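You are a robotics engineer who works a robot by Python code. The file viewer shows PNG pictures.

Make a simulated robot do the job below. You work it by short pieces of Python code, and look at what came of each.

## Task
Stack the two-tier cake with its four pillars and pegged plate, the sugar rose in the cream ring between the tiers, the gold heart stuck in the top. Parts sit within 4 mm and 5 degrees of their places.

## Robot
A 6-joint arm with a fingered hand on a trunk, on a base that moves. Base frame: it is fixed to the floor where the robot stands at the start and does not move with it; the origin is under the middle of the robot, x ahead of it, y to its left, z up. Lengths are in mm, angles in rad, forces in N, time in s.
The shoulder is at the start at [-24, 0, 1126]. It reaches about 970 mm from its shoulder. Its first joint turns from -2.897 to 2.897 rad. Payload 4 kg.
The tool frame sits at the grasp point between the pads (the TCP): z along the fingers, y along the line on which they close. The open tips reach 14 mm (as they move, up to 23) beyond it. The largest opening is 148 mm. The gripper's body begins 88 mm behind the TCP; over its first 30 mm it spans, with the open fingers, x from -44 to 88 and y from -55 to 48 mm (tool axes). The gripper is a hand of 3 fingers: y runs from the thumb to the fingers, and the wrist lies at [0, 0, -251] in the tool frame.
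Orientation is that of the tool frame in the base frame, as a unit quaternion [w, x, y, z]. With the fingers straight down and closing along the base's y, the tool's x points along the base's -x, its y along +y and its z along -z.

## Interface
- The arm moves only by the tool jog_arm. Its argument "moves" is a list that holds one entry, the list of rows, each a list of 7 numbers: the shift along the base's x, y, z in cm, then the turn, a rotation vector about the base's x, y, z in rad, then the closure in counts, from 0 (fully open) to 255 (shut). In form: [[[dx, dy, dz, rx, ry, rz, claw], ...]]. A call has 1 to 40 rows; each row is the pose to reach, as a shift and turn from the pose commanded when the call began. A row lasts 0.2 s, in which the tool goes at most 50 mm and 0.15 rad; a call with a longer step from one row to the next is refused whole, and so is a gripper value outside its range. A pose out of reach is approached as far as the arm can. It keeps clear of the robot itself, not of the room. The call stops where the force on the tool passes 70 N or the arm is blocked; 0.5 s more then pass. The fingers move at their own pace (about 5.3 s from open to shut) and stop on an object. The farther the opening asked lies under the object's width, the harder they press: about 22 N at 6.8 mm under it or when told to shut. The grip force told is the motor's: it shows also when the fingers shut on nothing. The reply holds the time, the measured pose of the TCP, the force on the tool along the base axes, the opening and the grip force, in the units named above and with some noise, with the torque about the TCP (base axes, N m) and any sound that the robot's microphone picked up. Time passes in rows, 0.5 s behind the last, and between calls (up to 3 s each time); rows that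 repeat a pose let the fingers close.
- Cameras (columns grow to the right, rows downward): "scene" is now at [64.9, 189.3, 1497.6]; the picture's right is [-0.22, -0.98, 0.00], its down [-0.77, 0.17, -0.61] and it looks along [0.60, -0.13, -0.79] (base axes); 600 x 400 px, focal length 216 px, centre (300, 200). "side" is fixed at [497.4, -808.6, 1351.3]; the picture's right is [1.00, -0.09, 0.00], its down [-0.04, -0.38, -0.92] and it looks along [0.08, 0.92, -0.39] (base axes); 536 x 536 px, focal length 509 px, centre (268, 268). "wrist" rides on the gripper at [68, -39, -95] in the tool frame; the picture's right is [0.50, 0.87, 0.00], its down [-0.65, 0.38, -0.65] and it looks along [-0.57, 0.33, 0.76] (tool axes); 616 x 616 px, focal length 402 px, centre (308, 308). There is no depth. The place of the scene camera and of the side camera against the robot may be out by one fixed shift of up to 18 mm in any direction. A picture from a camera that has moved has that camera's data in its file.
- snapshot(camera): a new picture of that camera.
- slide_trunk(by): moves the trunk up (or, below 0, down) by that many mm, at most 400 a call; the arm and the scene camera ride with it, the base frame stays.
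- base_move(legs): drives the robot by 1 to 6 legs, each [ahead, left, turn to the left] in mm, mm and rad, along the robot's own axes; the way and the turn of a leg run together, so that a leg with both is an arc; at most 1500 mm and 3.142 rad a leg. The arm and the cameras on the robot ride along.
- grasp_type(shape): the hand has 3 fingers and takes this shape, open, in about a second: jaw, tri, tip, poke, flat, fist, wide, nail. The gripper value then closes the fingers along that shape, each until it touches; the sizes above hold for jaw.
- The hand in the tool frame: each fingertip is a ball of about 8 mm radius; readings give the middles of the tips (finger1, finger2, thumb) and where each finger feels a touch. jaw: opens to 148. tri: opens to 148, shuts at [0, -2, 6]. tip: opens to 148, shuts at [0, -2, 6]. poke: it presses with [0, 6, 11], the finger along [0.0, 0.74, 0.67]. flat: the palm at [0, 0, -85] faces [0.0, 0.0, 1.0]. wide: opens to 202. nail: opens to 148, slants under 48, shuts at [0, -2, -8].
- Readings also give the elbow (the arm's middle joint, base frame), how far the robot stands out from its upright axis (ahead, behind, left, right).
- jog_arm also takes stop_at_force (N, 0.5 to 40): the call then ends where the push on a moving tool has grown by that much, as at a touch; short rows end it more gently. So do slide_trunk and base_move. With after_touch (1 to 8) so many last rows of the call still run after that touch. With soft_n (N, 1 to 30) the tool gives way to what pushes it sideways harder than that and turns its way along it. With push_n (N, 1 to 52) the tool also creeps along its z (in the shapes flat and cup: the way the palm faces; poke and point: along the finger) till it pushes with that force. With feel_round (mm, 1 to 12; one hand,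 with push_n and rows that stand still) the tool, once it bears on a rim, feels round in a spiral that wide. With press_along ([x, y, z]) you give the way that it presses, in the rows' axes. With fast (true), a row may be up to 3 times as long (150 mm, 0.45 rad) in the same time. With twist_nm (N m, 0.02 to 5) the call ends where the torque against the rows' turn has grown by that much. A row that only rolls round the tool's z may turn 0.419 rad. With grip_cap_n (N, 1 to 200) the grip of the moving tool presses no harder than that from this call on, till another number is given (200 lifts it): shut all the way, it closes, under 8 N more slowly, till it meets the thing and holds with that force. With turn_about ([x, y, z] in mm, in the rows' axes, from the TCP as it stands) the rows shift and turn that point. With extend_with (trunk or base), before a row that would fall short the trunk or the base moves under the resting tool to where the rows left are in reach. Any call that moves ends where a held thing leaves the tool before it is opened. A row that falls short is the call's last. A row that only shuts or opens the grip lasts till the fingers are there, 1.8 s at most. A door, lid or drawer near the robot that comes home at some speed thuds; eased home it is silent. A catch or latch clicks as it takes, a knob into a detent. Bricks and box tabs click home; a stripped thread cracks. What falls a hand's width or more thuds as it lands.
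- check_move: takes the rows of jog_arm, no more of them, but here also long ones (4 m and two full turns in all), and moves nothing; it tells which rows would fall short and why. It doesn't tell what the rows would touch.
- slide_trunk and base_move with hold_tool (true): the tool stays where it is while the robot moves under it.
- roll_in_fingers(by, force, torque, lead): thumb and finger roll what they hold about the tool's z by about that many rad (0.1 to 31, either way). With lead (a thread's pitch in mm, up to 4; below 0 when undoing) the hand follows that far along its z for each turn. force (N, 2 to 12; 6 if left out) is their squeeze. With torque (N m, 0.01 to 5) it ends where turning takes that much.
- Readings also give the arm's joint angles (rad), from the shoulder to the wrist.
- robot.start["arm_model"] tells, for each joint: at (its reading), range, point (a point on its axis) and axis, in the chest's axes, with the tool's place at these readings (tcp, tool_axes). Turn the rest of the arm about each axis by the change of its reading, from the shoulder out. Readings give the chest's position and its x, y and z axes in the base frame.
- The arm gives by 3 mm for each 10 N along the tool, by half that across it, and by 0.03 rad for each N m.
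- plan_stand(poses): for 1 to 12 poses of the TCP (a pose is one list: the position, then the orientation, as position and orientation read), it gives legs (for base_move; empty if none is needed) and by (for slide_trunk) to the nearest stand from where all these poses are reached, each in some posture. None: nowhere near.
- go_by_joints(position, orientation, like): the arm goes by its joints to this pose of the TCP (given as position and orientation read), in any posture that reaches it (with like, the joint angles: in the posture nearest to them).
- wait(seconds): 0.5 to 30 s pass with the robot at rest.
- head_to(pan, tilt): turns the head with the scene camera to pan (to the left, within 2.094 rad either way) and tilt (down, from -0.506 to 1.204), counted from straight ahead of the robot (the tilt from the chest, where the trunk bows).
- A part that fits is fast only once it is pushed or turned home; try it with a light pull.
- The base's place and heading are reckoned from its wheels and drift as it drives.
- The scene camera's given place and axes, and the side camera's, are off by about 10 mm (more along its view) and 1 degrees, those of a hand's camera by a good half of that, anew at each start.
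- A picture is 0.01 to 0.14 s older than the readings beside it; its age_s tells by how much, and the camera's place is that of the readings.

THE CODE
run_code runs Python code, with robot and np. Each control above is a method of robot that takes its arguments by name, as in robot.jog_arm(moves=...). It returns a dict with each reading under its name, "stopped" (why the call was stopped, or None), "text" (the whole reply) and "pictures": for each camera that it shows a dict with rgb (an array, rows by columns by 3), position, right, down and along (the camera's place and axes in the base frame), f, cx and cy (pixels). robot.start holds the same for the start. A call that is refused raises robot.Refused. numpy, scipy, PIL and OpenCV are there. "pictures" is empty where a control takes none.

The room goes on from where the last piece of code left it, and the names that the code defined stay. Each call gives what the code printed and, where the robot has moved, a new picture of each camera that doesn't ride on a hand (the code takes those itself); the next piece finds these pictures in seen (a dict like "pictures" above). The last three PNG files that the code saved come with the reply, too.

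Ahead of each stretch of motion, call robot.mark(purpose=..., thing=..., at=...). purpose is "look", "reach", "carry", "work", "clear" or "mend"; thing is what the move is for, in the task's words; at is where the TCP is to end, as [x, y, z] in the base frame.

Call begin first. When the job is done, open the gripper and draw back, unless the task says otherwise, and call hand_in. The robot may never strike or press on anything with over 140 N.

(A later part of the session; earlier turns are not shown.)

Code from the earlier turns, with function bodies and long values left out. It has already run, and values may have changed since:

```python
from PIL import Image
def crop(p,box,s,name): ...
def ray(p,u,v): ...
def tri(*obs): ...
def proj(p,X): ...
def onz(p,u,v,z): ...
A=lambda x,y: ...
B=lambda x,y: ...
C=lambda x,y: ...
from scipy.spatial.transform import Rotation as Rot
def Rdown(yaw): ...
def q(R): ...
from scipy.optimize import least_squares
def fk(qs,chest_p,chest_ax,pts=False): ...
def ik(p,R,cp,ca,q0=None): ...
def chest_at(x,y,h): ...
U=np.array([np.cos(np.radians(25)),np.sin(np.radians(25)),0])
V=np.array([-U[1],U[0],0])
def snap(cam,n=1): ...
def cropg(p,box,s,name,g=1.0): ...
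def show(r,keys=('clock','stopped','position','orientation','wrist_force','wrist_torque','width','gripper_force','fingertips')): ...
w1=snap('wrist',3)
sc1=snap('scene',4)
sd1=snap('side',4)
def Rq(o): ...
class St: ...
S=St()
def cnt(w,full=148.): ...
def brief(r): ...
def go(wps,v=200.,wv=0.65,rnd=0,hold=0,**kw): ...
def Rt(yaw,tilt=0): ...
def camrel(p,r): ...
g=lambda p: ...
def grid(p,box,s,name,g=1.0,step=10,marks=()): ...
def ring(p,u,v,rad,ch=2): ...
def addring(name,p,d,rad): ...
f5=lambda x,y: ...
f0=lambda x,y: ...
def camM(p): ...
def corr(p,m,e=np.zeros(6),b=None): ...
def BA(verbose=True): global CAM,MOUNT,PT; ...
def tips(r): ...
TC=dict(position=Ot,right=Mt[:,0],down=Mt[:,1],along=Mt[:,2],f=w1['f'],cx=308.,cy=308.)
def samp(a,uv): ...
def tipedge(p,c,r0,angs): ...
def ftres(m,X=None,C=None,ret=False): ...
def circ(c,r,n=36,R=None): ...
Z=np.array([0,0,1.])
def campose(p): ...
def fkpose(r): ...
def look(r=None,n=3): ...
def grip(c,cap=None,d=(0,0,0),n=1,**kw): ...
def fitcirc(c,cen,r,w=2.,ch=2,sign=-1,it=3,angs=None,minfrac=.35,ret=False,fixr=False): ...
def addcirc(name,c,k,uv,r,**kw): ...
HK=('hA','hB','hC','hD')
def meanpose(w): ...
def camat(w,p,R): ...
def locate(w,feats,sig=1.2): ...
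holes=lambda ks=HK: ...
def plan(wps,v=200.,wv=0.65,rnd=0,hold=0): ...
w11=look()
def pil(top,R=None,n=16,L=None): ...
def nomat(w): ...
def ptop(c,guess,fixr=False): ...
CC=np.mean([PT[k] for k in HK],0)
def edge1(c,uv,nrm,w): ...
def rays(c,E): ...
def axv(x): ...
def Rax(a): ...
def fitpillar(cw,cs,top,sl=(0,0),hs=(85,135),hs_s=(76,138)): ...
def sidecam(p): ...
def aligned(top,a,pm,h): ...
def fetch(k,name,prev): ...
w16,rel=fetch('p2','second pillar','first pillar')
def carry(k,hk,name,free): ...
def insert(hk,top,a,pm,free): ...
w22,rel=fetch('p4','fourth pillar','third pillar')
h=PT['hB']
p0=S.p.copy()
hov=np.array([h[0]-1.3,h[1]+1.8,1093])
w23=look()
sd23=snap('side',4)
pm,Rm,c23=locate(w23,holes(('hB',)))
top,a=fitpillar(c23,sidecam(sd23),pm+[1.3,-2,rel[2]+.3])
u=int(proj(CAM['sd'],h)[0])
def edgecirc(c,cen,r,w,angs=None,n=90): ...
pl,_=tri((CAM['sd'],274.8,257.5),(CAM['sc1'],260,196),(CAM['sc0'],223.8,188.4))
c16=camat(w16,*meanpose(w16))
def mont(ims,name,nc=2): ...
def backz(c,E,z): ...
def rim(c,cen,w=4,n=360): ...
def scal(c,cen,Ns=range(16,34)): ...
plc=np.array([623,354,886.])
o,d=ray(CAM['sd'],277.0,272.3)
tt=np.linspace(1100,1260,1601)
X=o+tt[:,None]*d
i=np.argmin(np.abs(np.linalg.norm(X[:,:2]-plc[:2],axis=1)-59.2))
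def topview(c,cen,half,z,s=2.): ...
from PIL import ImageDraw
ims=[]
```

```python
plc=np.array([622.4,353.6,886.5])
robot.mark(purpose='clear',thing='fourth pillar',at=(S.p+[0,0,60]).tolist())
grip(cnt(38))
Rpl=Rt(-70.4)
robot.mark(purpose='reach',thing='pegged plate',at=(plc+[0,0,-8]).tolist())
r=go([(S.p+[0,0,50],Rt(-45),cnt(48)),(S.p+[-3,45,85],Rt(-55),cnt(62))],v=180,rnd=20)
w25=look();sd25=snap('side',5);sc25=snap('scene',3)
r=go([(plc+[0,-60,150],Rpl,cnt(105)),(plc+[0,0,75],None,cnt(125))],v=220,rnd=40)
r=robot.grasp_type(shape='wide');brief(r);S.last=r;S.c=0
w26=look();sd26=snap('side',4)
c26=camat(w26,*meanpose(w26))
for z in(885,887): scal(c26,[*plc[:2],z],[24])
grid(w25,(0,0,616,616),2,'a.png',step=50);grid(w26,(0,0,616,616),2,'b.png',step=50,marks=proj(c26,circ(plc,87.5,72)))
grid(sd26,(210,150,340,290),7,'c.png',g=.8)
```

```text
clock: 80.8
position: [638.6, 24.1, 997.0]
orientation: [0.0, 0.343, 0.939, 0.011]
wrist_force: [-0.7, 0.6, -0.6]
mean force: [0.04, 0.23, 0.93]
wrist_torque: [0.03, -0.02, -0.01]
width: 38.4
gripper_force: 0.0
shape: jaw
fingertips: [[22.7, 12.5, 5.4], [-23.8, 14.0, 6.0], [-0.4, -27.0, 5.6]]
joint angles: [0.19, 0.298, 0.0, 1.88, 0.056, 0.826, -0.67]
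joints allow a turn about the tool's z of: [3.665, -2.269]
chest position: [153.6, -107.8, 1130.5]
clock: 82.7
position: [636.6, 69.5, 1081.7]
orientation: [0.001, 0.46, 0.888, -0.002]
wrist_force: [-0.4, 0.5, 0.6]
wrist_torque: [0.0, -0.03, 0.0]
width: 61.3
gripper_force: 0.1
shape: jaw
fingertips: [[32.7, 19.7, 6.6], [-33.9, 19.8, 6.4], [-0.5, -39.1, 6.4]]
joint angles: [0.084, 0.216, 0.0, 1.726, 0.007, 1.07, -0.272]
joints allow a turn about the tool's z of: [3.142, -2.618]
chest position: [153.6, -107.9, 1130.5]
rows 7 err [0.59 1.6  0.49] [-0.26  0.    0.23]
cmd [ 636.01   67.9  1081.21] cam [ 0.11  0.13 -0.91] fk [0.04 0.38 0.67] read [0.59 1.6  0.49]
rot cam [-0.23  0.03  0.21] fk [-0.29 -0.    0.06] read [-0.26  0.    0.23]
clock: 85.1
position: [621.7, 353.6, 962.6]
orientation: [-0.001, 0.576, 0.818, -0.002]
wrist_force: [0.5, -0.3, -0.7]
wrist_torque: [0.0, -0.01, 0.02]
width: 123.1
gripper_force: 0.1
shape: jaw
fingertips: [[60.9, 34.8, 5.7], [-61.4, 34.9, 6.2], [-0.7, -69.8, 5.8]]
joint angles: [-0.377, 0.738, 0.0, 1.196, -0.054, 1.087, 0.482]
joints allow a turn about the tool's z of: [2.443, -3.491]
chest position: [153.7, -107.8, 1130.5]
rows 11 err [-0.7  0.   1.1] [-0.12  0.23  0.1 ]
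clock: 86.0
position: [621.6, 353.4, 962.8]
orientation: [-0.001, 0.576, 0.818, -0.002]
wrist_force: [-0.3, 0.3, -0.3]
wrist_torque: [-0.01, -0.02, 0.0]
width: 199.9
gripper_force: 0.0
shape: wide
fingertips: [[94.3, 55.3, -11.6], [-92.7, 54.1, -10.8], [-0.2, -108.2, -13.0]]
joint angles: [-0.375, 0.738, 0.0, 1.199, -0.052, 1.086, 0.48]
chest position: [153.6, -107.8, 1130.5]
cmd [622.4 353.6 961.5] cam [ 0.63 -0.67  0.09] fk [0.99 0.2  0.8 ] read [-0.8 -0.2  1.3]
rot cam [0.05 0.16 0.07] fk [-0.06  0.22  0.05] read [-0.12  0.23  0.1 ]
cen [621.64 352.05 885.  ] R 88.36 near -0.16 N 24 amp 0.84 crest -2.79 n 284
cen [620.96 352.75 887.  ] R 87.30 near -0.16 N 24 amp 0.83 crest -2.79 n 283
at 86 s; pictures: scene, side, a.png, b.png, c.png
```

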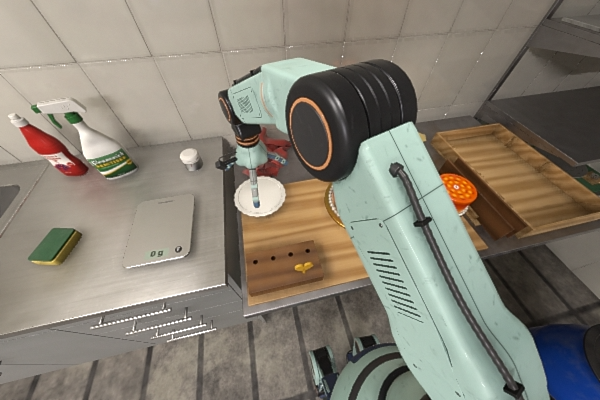

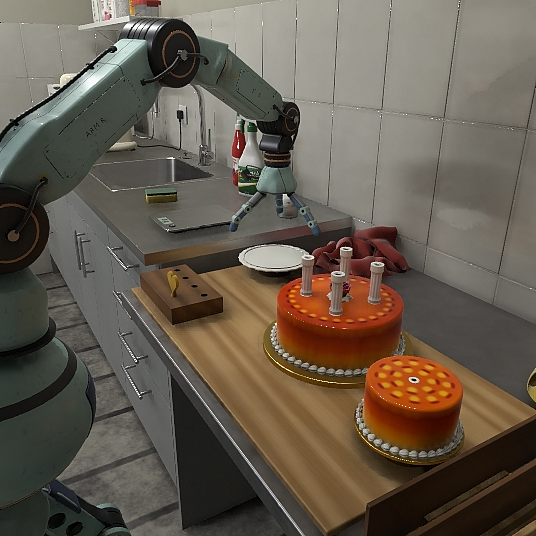

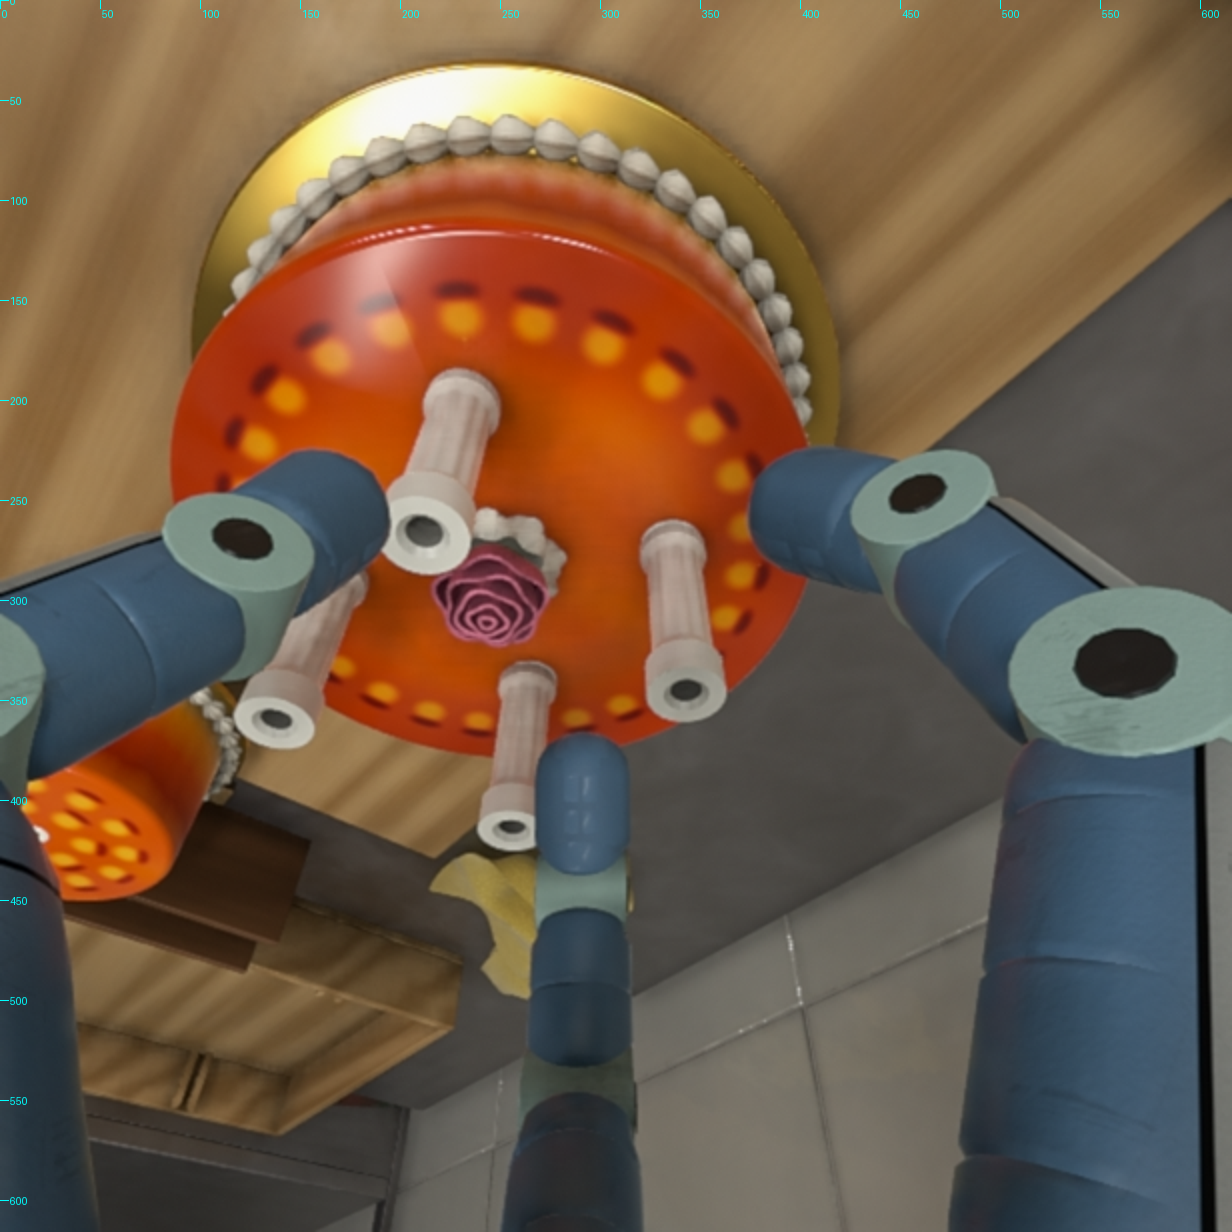

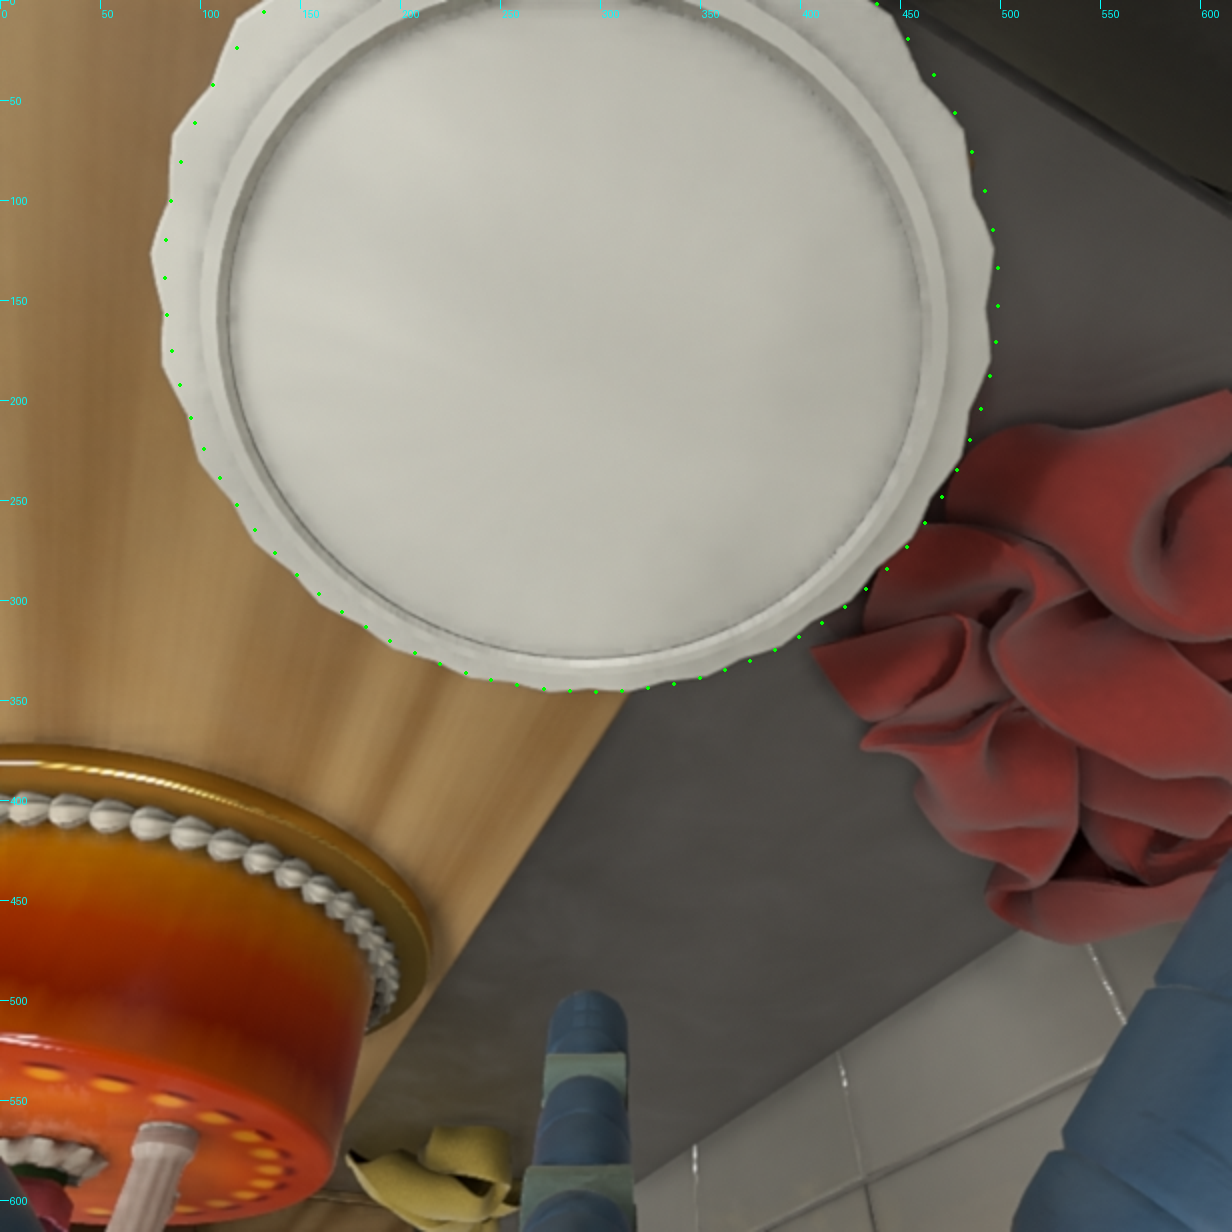

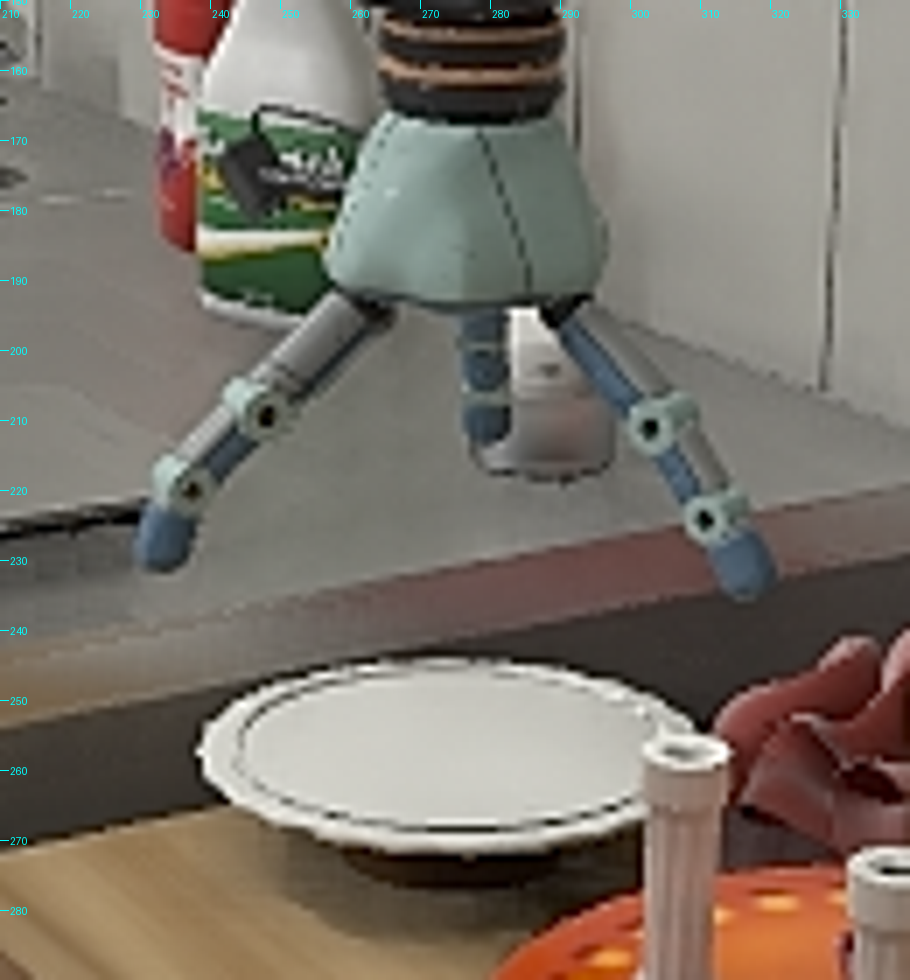

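```python
r=go([([621.2,352.8,886],None,cnt(188,202))],v=110)
w27=look();sd27=snap('side',4);sc27=snap('scene',3)
c27=camat(w27,*meanpose(w27))
for z in(885,887): scal(c27,[621.2,352.8,z],[24])
grid(w27,(0,0,616,616),2,'b.png',step=50,marks=proj(c27,np.vstack([circ([621.2,352.8,886.5],87.5,72),tips(r)])))
grid(sd27,(215,190,335,290),9,'c.png',g=.8,marks=proj(CAM['sd'],tips(r)))
```

```text
clock: 87.9
position: [621.3, 352.8, 886.7]
orientation: [-0.001, 0.576, 0.818, -0.002]
wrist_force: [-0.4, 0.0, 0.0]
wrist_torque: [0.0, 0.01, -0.03]
width: 186.1
gripper_force: 0.0
shape: wide
fingertips: [[89.4, 50.6, -7.2], [-86.7, 50.0, -6.7], [-0.5, -102.2, -8.5]]
joint angles: [-0.372, 0.838, 0.0, 1.239, -0.058, 0.946, 0.485]
joints allow a turn about the tool's z of: [2.443, -3.491]
chest position: [153.6, -107.8, 1130.5]
rows 7 err [0.1 0.  0.7] [-0.12  0.23  0.1 ]
cmd [621.2 352.8 886. ] cam [-0.03 -0.95 -0.2 ] fk [0.38 1.15 0.6 ] read [0.1 0.  0.7]
rot cam [-0.05  0.24  0.15] fk [-0.12  0.16  0.15] read [-0.12  0.23  0.1 ]
cen [622.48 351.08 885.  ] R 89.13 near 0.37 N 24 amp 0.85 crest -2.67 n 125
cen [621.17 352.44 887.  ] R 87.21 near 0.25 N 24 amp 0.85 crest -2.65 n 129
at 88 s; pictures: scene, side, b.png, c.png
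```

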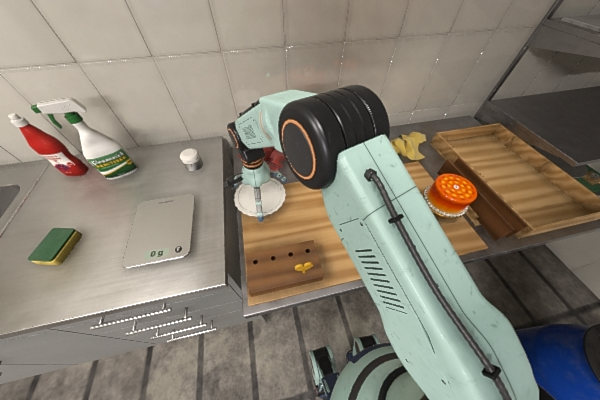

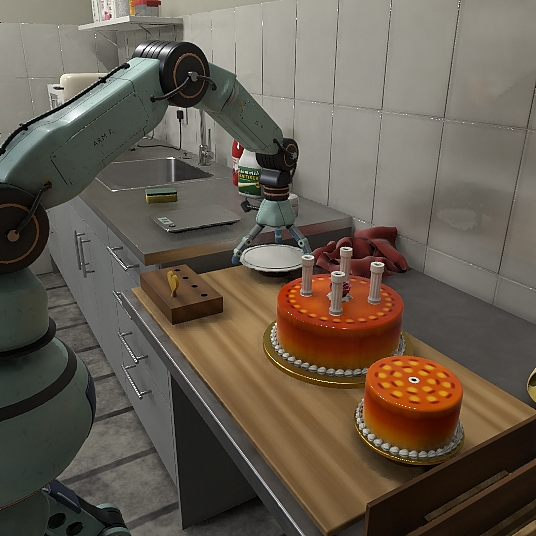

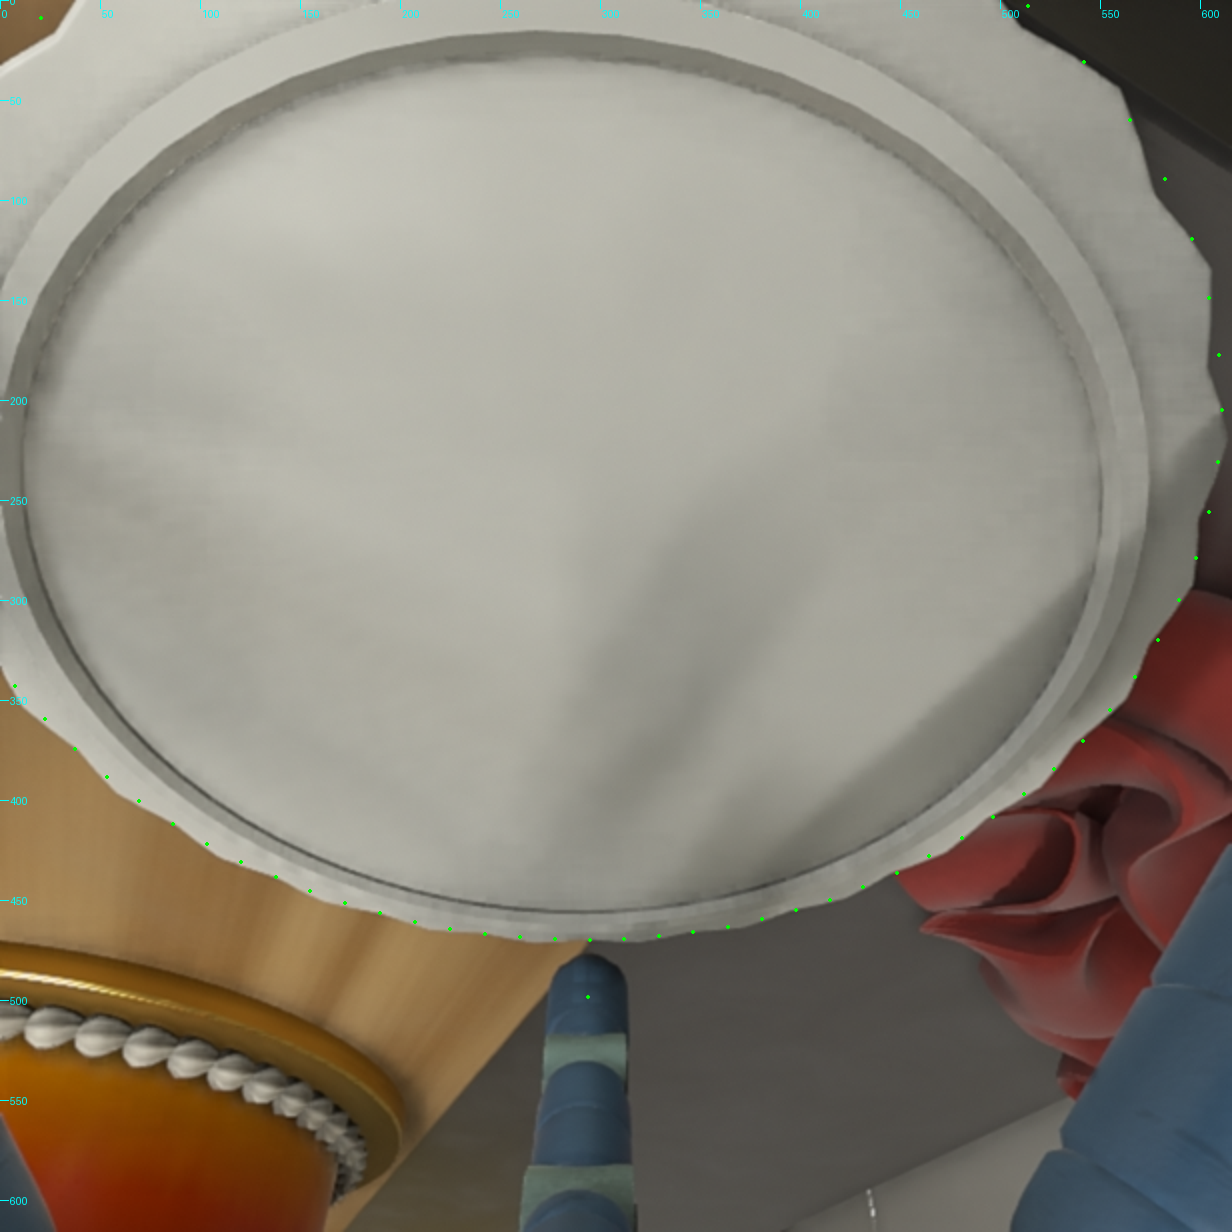

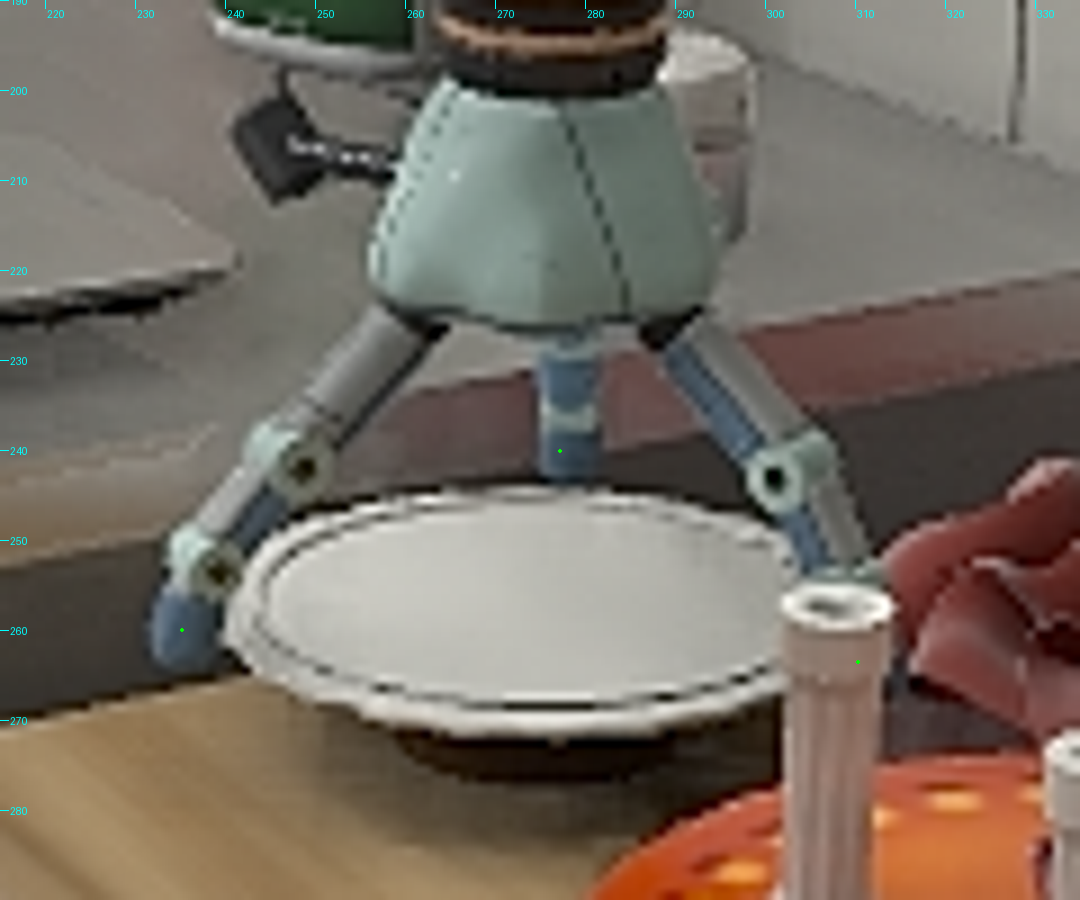

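```python
r=go([(S.p+[0,-.3,-8],)],v=30)
r=grip(255,12)
w28=look();sd28=snap('side',4)
c28=camat(w28,*meanpose(w28))
for z in(885,887): scal(c28,[621.2,352.8,z],[24])
grid(w28,(0,0,616,616),2,'b.png',step=50,marks=proj(c28,np.vstack([circ([621.2,352.5,887],87.2,72),tips(r)])))
grid(sd28,(215,190,335,290),9,'c.png',g=.8,marks=proj(CAM['sd'],tips(r)))
```

```text
clock: 88.8
position: [620.4, 352.2, 879.6]
orientation: [-0.001, 0.576, 0.818, -0.002]
wrist_force: [-0.4, 0.6, 0.0]
wrist_torque: [0.01, -0.02, 0.01]
width: 186.1
gripper_force: 0.1
shape: wide
fingertips: [[89.4, 50.6, -7.2], [-86.7, 50.0, -6.7], [-0.5, -102.2, -8.5]]
joint angles: [-0.37, 0.845, 0.0, 1.246, -0.058, 0.932, 0.483]
joints allow a turn about the tool's z of: [2.443, -3.491]
chest position: [153.6, -107.9, 1130.5]
rows 3 err [-0.8 -0.3  1.6] [-0.12  0.23  0.1 ]
clock: 90.0
position: [620.6, 351.0, 880.5]
orientation: [-0.001, 0.576, 0.818, -0.001]
wrist_force: [-0.4, 1.0, 3.5]
mean force: [-0.27, 0.14, 1.34]
wrist_torque: [0.03, 0.0, -0.02]
width: 174.8
gripper_force: 11.5
shape: wide
fingertips: [[83.1, 48.2, -2.6], [-79.1, 45.9, -0.9], [0.1, -92.6, -0.5]]
touch: [[76.3, 44.1, -8.7], [-73.4, 41.3, -9.2], [0.2, -85.3, -8.6]]
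joint angles: [-0.37, 0.845, 0.0, 1.246, -0.058, 0.93, 0.485]
joints allow a turn about the tool's z of: [2.443, -3.491]
chest position: [153.4, -108.0, 1130.5]
cmd [621.2 352.5 878. ] cam [-1.04 -0.45  1.82] fk [0.34 0.27 2.23] read [-0.6 -1.5  2.5]
rot cam [0.01 0.07 0.05] fk [-0.01  0.08  0.08] read [-0.03  0.16  0.1 ]
cen [622.65 350.85 885.  ] R 89.50 near 0.19 N 24 amp 0.86 crest -2.71 n 136
cen [621.19 352.29 887.  ] R 87.42 near 0.01 N 24 amp 0.86 crest -2.70 n 138
at 90 s; pictures: scene, side, b.png, c.png
```

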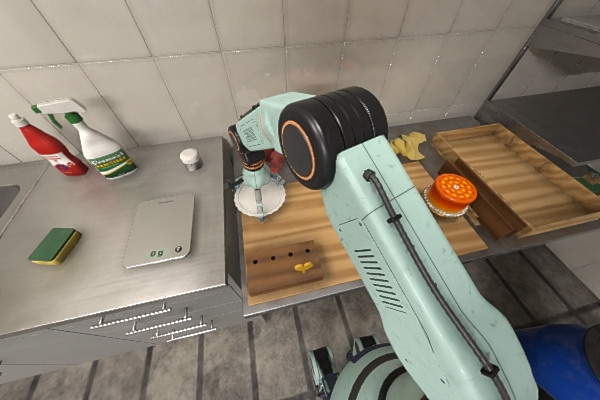

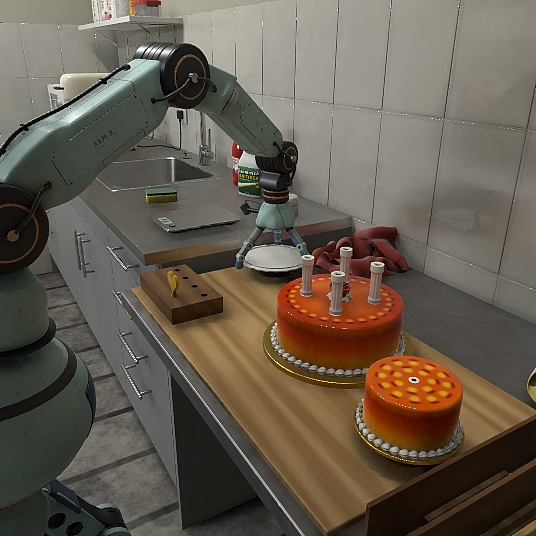

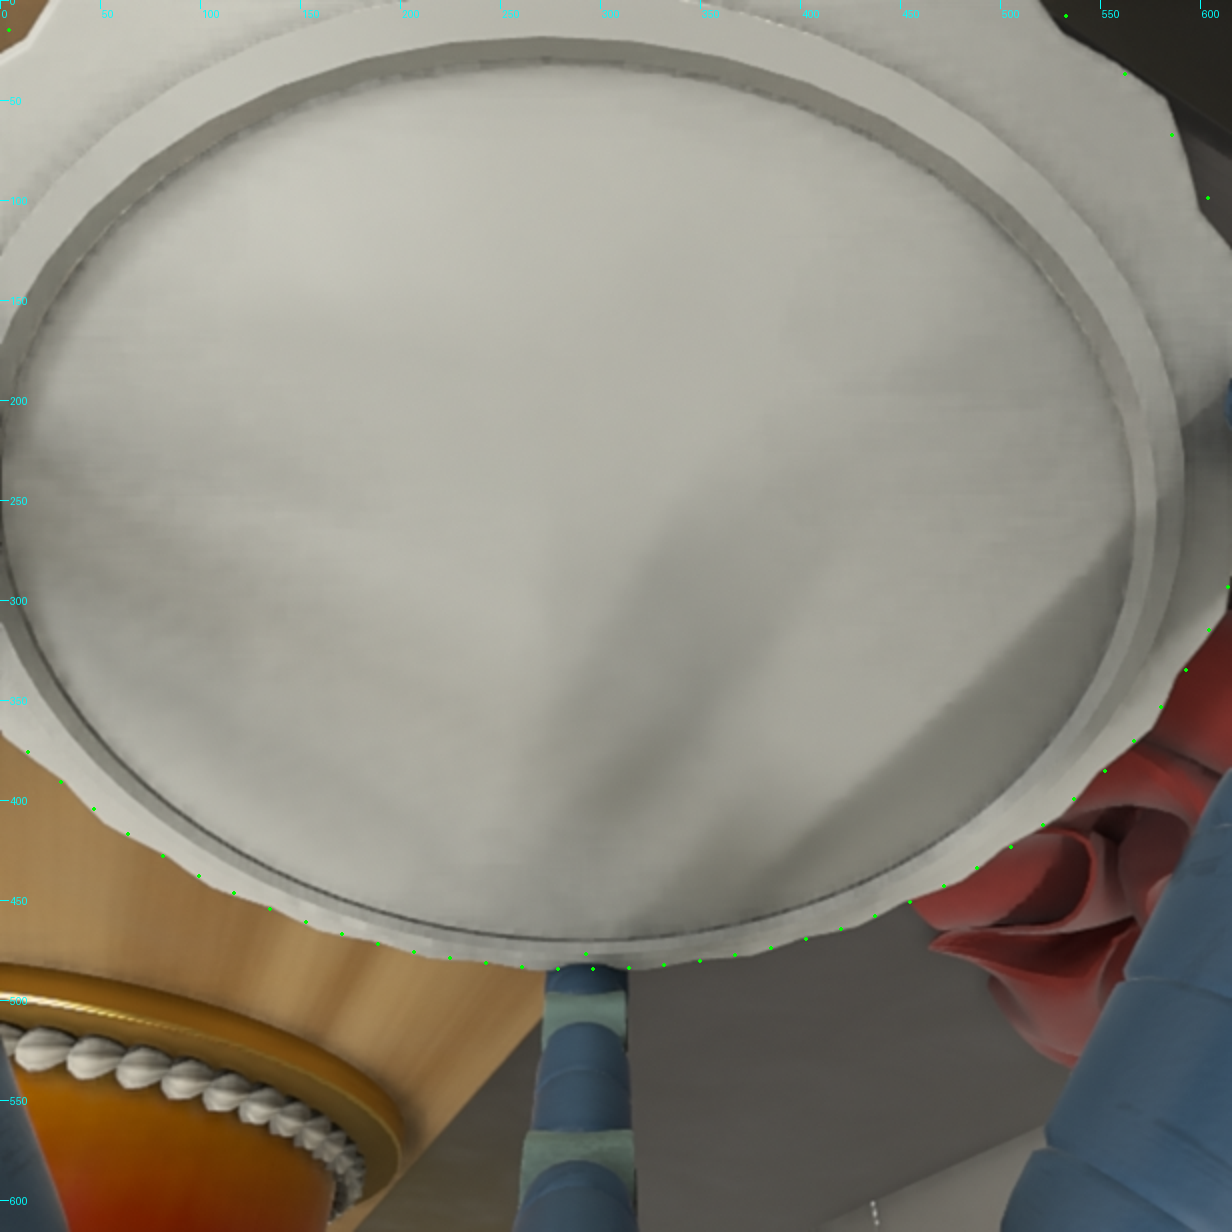

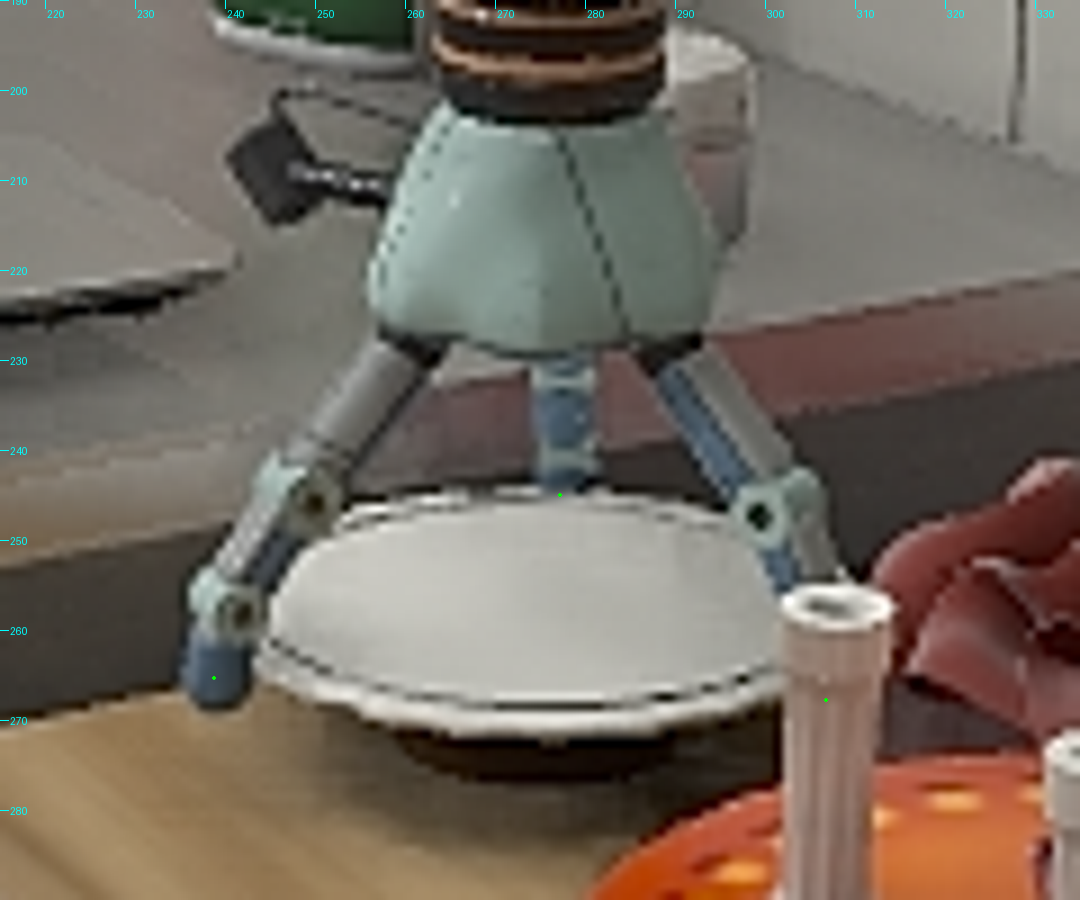

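```python
def fitplate(w,x0,R0=87.3,verbose=True):
    """plate pose in the tool frame: centre(3), tilt(2), crest phase(deg); uses the scalloped rim"""
    c=corr(TC,MOUNT['wrist']);c['f32']=w['f32'];x=np.array(x0,float)
    fl=Rot.from_quat([0,1,0,0])
    Rof=lambda x:Rot.from_rotvec(np.radians([x[3],x[4],0]))*fl*Rot.from_euler('z',x[5],degrees=True)
    return c,Rof
g28=g(w28)
def slip(w,ref=None):
    ref=ref or w28;out=[]
    for (x0,y0,x1,y1),axn in(((250,8,310,45),1),((260,455,330,476),1),((550,230,600,270),0),((0,130,70,150),0)):
        a_=g(ref)[y0:y1,x0:x1].mean(axn);b_=g(w)[y0:y1,x0:x1].mean(axn);a_=np.gradient(a_);b_=np.gradient(b_)
        sh=np.arange(-8,8.01,.1);i=np.arange(len(a_));out.append(sh[np.argmax([a_@np.interp(i+s_,i,b_) for s_ in sh])])
    return np.array(out)
robot.mark(purpose='carry',thing='pegged plate',at=(CC+[0,0,67]).tolist())
r=go([(S.p+[0,0,28],)],v=60)
w29=look();print('slip px',slip(w29))
assert len(r.get('touch',[]))==3 and r['width']>170 and np.abs(slip(w29)).max()<7.5
Rpl2=Rot.from_euler('z',-16.55,degrees=True)*Rpl
hov=np.r_[CC[:2],1046]
r=go([(S.p+[0,0,70],),(hov+[-45,200,40],Rot.from_euler('z',-8,degrees=True)*Rpl),(hov+[0,0,40],Rpl2),(hov,)],v=160,rnd=40)
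w30=look();sd30=snap('side',6);sc30=snap('scene',4);print('slip px',slip(w30))
grid(w30,(0,0,616,616),2,'b.png',step=50)
grid(sd30,(270,190,410,320),9,'c.png',g=.8)
```

```text
clock: 91.2
position: [619.2, 352.3, 907.4]
orientation: [-0.001, 0.576, 0.818, -0.001]
wrist_force: [-0.5, -0.2, -0.8]
wrist_torque: [0.04, -0.02, -0.01]
width: 173.8
gripper_force: 11.9
shape: wide
fingertips: [[82.0, 48.1, -2.1], [-79.1, 45.9, -0.9], [-0.1, -92.6, -1.1]]
touch: [[75.7, 44.5, -9.4], [-73.4, 41.5, -8.3], [-0.1, -86.3, -8.6]]
joint angles: [-0.374, 0.803, 0.0, 1.246, -0.056, 0.972, 0.485]
joints allow a turn about the tool's z of: [2.443, -3.491]
chest position: [153.7, -107.8, 1130.5]
rows 5 err [-2.  -0.2  1.4] [-0.03  0.16  0.1 ]
cmd [621.2 352.5 906. ] cam [-1.55 -0.53 -0.2 ] fk [-0.91  0.85  0.54] read [-2.  -0.2  1.4]
rot cam [-0.01  0.1   0.1 ] fk [0.01 0.12 0.12] read [-0.03  0.16  0.1 ]
slip px [ 1. -1. -1.  3.]
clock: 95.5
position: [699.6, 2.1, 1047.6]
orientation: [0.001, 0.687, 0.726, -0.001]
wrist_force: [0.9, 0.4, -1.5]
wrist_torque: [0.01, 0.04, 0.01]
width: 173.4
gripper_force: 12.2
shape: wide
fingertips: [[81.6, 47.1, -1.6], [-79.4, 46.4, -1.4], [-0.1, -92.6, -1.1]]
touch: [[76.0, 43.4, -8.0], [-74.0, 42.6, -9.3], [-0.2, -87.2, -9.4]]
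joint angles: [0.25, 0.363, 0.0, 1.606, 0.033, 1.045, 0.106]
joints allow a turn about the tool's z of: [2.793, -2.967]
chest position: [153.7, -107.8, 1130.5]
rows 20 err [0.62 0.16 1.6 ] [-0.16 -0.    0.11]
cmd [ 698.98    1.94 1046.  ] cam [-1.48 -0.91 -1.01] fk [0.57 0.83 1.46] read [0.62 0.16 1.6 ]
rot cam [-0.19  0.04  0.07] fk [-0.23 -0.05  0.16] read [-0.16 -0.    0.11]
slip px [ 4. -1. -4.  4.]
at 96 s; pictures: scene, side, b.png, c.png
```

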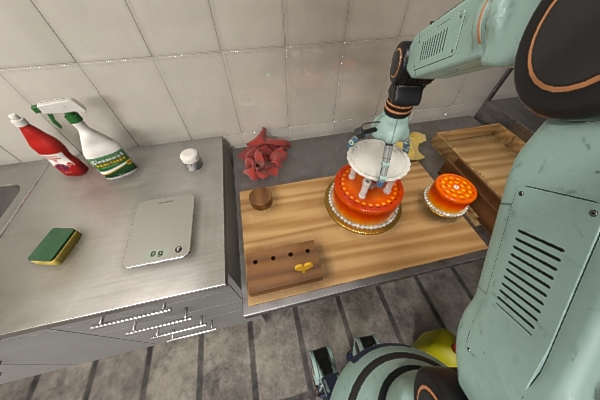

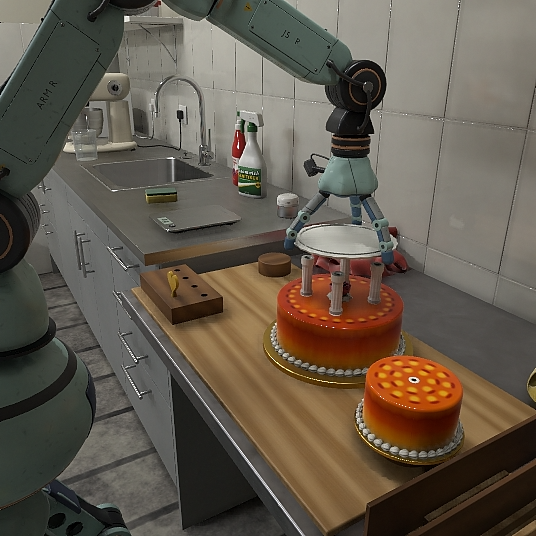

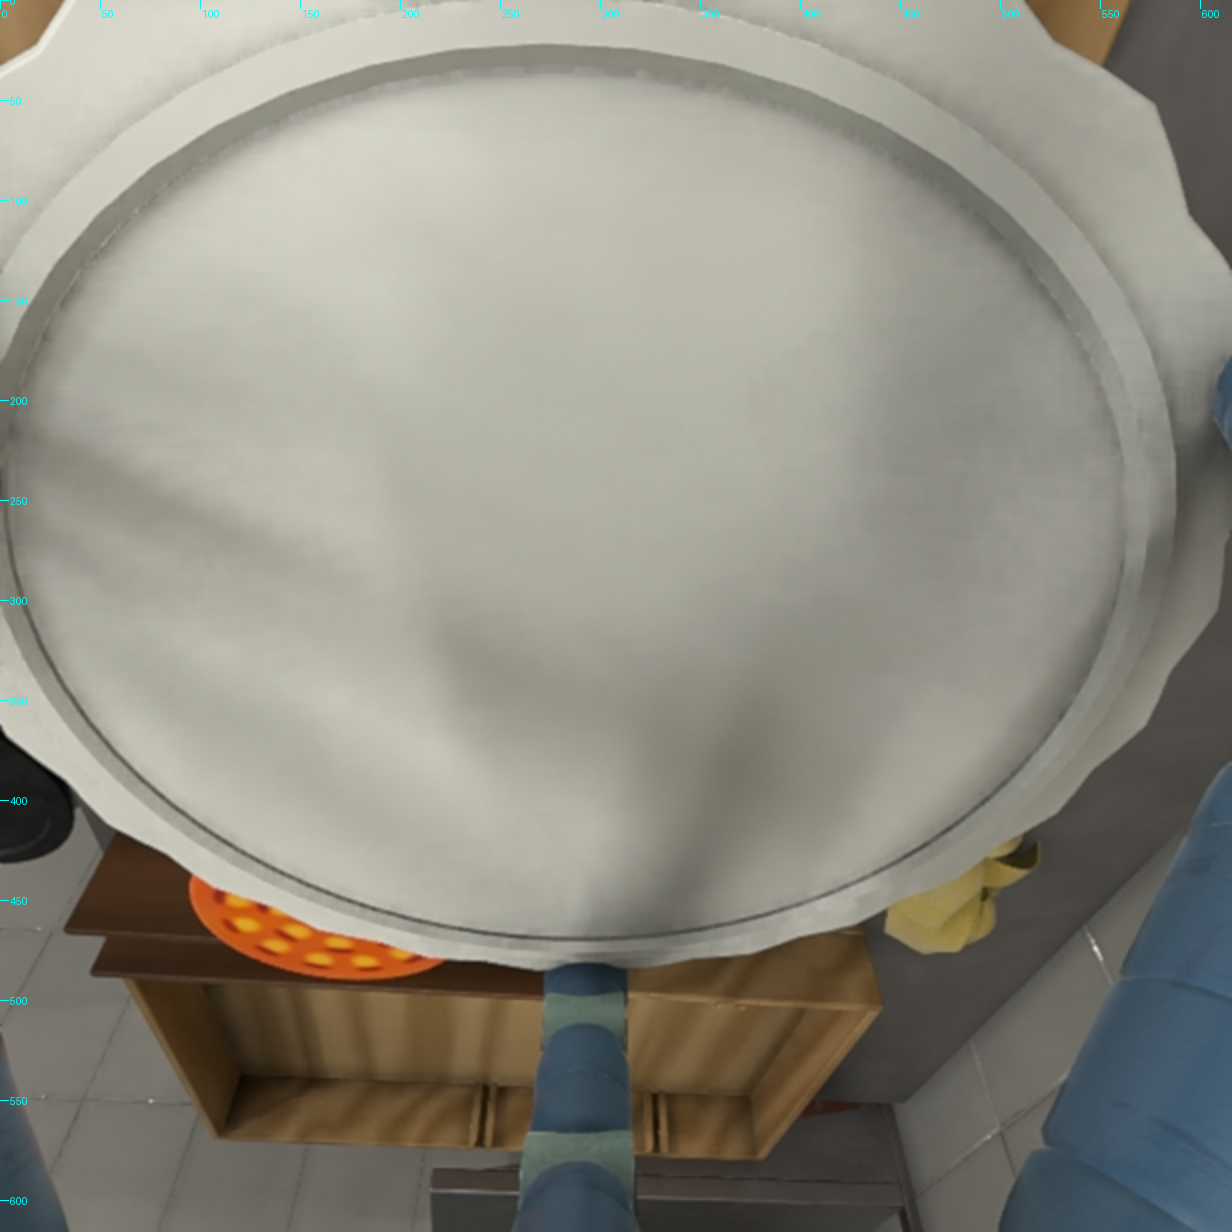

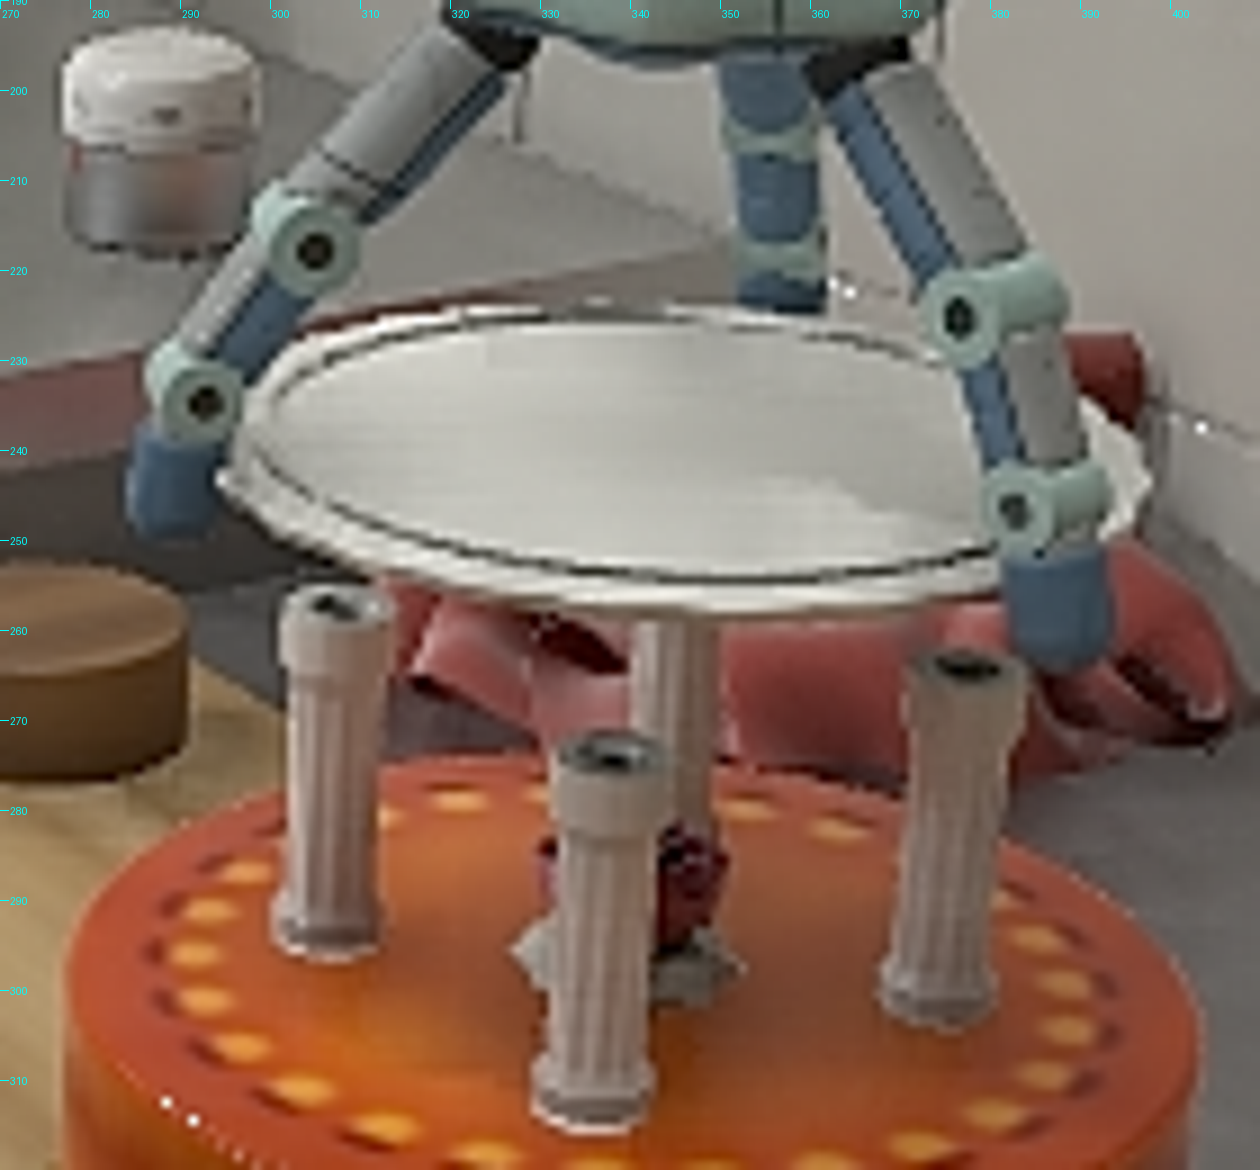

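```python
def fitplate(c,cen,ph,par=None,free=False):
    """6-dof fit of the scalloped rim + inner top edge of the raised ring"""
    par=par if par is not None else [73.5,2.5]
    x=np.r_[cen,0,0,ph,par]
    Rof=lambda x:Rot.from_rotvec(np.radians([x[3],x[4],0]))*Rot.from_euler('z',x[5],degrees=True)
    rad=lambda a:87.3+1.05*(1-2*np.abs(((a*24/(2*np.pi))+.5)%1-.5)*2)
    vd=np.arctan2(*(np.array(cen)-c['position'])[1::-1])
    for w in(9,5,3,2):
        R=Rof(x);a=np.linspace(0,2*np.pi,480,endpoint=False);D=R.apply(np.c_[np.cos(a),np.sin(a),0*a]);T=R.apply(np.c_[-np.sin(a),np.cos(a),0*a]);sets=[]
        rel=np.cos(a+np.radians(x[5])-vd)
        for j,(X,sel) in enumerate(((x[:3]+D*rad(a)[:,None],np.ones(480,bool)),(x[:3]+D*x[6]+R.apply(Z)*x[7],rel<-.3))):
            uv=proj(c,X);tg=proj(c,X+T)-uv;nr=np.c_[tg[:,1],-tg[:,0]];nr/=np.linalg.norm(nr,axis=1)[:,None]
            ok=sel&(uv.min(1)>4)&(uv.max(1)<612);E,m=edge1(c,uv[ok],nr[ok],w if j==0 else min(w,6));sets.append(E[m>5])
        def loc(x,E,h):
            R=Rof(x);n=R.apply(Z);d=rays(c,E);o=x[:3]+h*n
            return R.inv().apply(c['position']+d*((o-c['position'])@n/(d@n))[:,None]-o)
        def f(x):
            L=loc(x,sets[0],0);L2=loc(x,sets[1],x[7])
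            pr=np.r_[x[3:5]/.02,(x[7]-par[1])/1] if free else (x[6:]-par)/.001
            return np.r_[(np.linalg.norm(L,axis=1)-rad(np.arctan2(L[:,1],L[:,0])))/.2,(np.linalg.norm(L2,axis=1)-x[6])/.2,pr]
        s=least_squares(f,x,loss='cauchy');x=s.x
    print('plate',x,'res',np.median(np.abs(s.fun))*.2,[len(e) for e in sets]);return x
x27=fitplate(c27,[621.2,352.4,887],-2.7,free=True);x28=fitplate(c28,[621.2,352.4,887],-2.7,free=True)
p30,R30=meanpose(w30);c30=camat(w30,p30,R30)
x30=fitplate(c30,p30+[0,0,6],-19.3,par=x28[6:]);print('plate rel TCP',x30[:3]-p30)
c25=camat(w25,*meanpose(w25));T=[]
for k in HK:
    x,rr,e,n=ptop(c25,PT[k]+[0,0,69.3]);T.append(x);print(k,x-PT[k],rr,e,n)
T=np.array(T);print('centre',T.mean(0)-CC,np.degrees(np.arctan2(*(T-T.mean(0)).T[1::-1])),np.linalg.norm(T-T.mean(0),axis=1))
pegs=lambda x,h:np.array([x[:3]+[59.2*np.cos(a),59.2*np.sin(a),-h] for a in np.radians(x[5]+np.arange(4)*90)])
mk=proj(CAM['sd'],np.vstack([pegs(x30,16),circ(x30[:3],87.3,48),[PT[k]+[0,0,69.3] for k in HK]]))
mont([grid(sd30,(322,245,362,280),16,None,g=.7),grid(sd25,(322,245,362,280),16,None,g=.7),grid(sd30,(322,245,362,280),16,None,g=.7,marks=mk),grid(sd30,(285,215,405,290),5,None,marks=mk)],'a.png')
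```

```text
plate [621.6  352.71 886.87  -0.17   0.15  -2.89  72.97   2.29] res 0.07435318683018721 [321, 194]
plate [621.48 352.51 887.07  -0.09   0.13  -2.91  73.     2.37] res 0.06468932135912553 [269, 173]
plate [ 699.93    1.8  1052.7    -0.58    0.08  -19.46   73.      2.37] res 0.0871839873821898 [281, 178]
plate rel TCP [ 1.05 -0.17  6.02]
hA [ 1.65  0.36 69.3 ] 11.181411294134621 0.08338013492580476 62
hB [ 1.08  0.54 69.3 ] 11.125845059496637 0.045051860115274955 62
hC [ 1.29  0.69 69.3 ] 11.144140206234644 0.1222997656189353 72
hD [ 0.59 -0.56 69.3 ] 11.04826610207487 0.11018617811693954 62
centre [ 1.15  0.26 69.3 ] [  70.27  160.42 -109.36  -20.27] [59.48 59.34 58.77 58.96]
at 96 s; pictures: a.png
```

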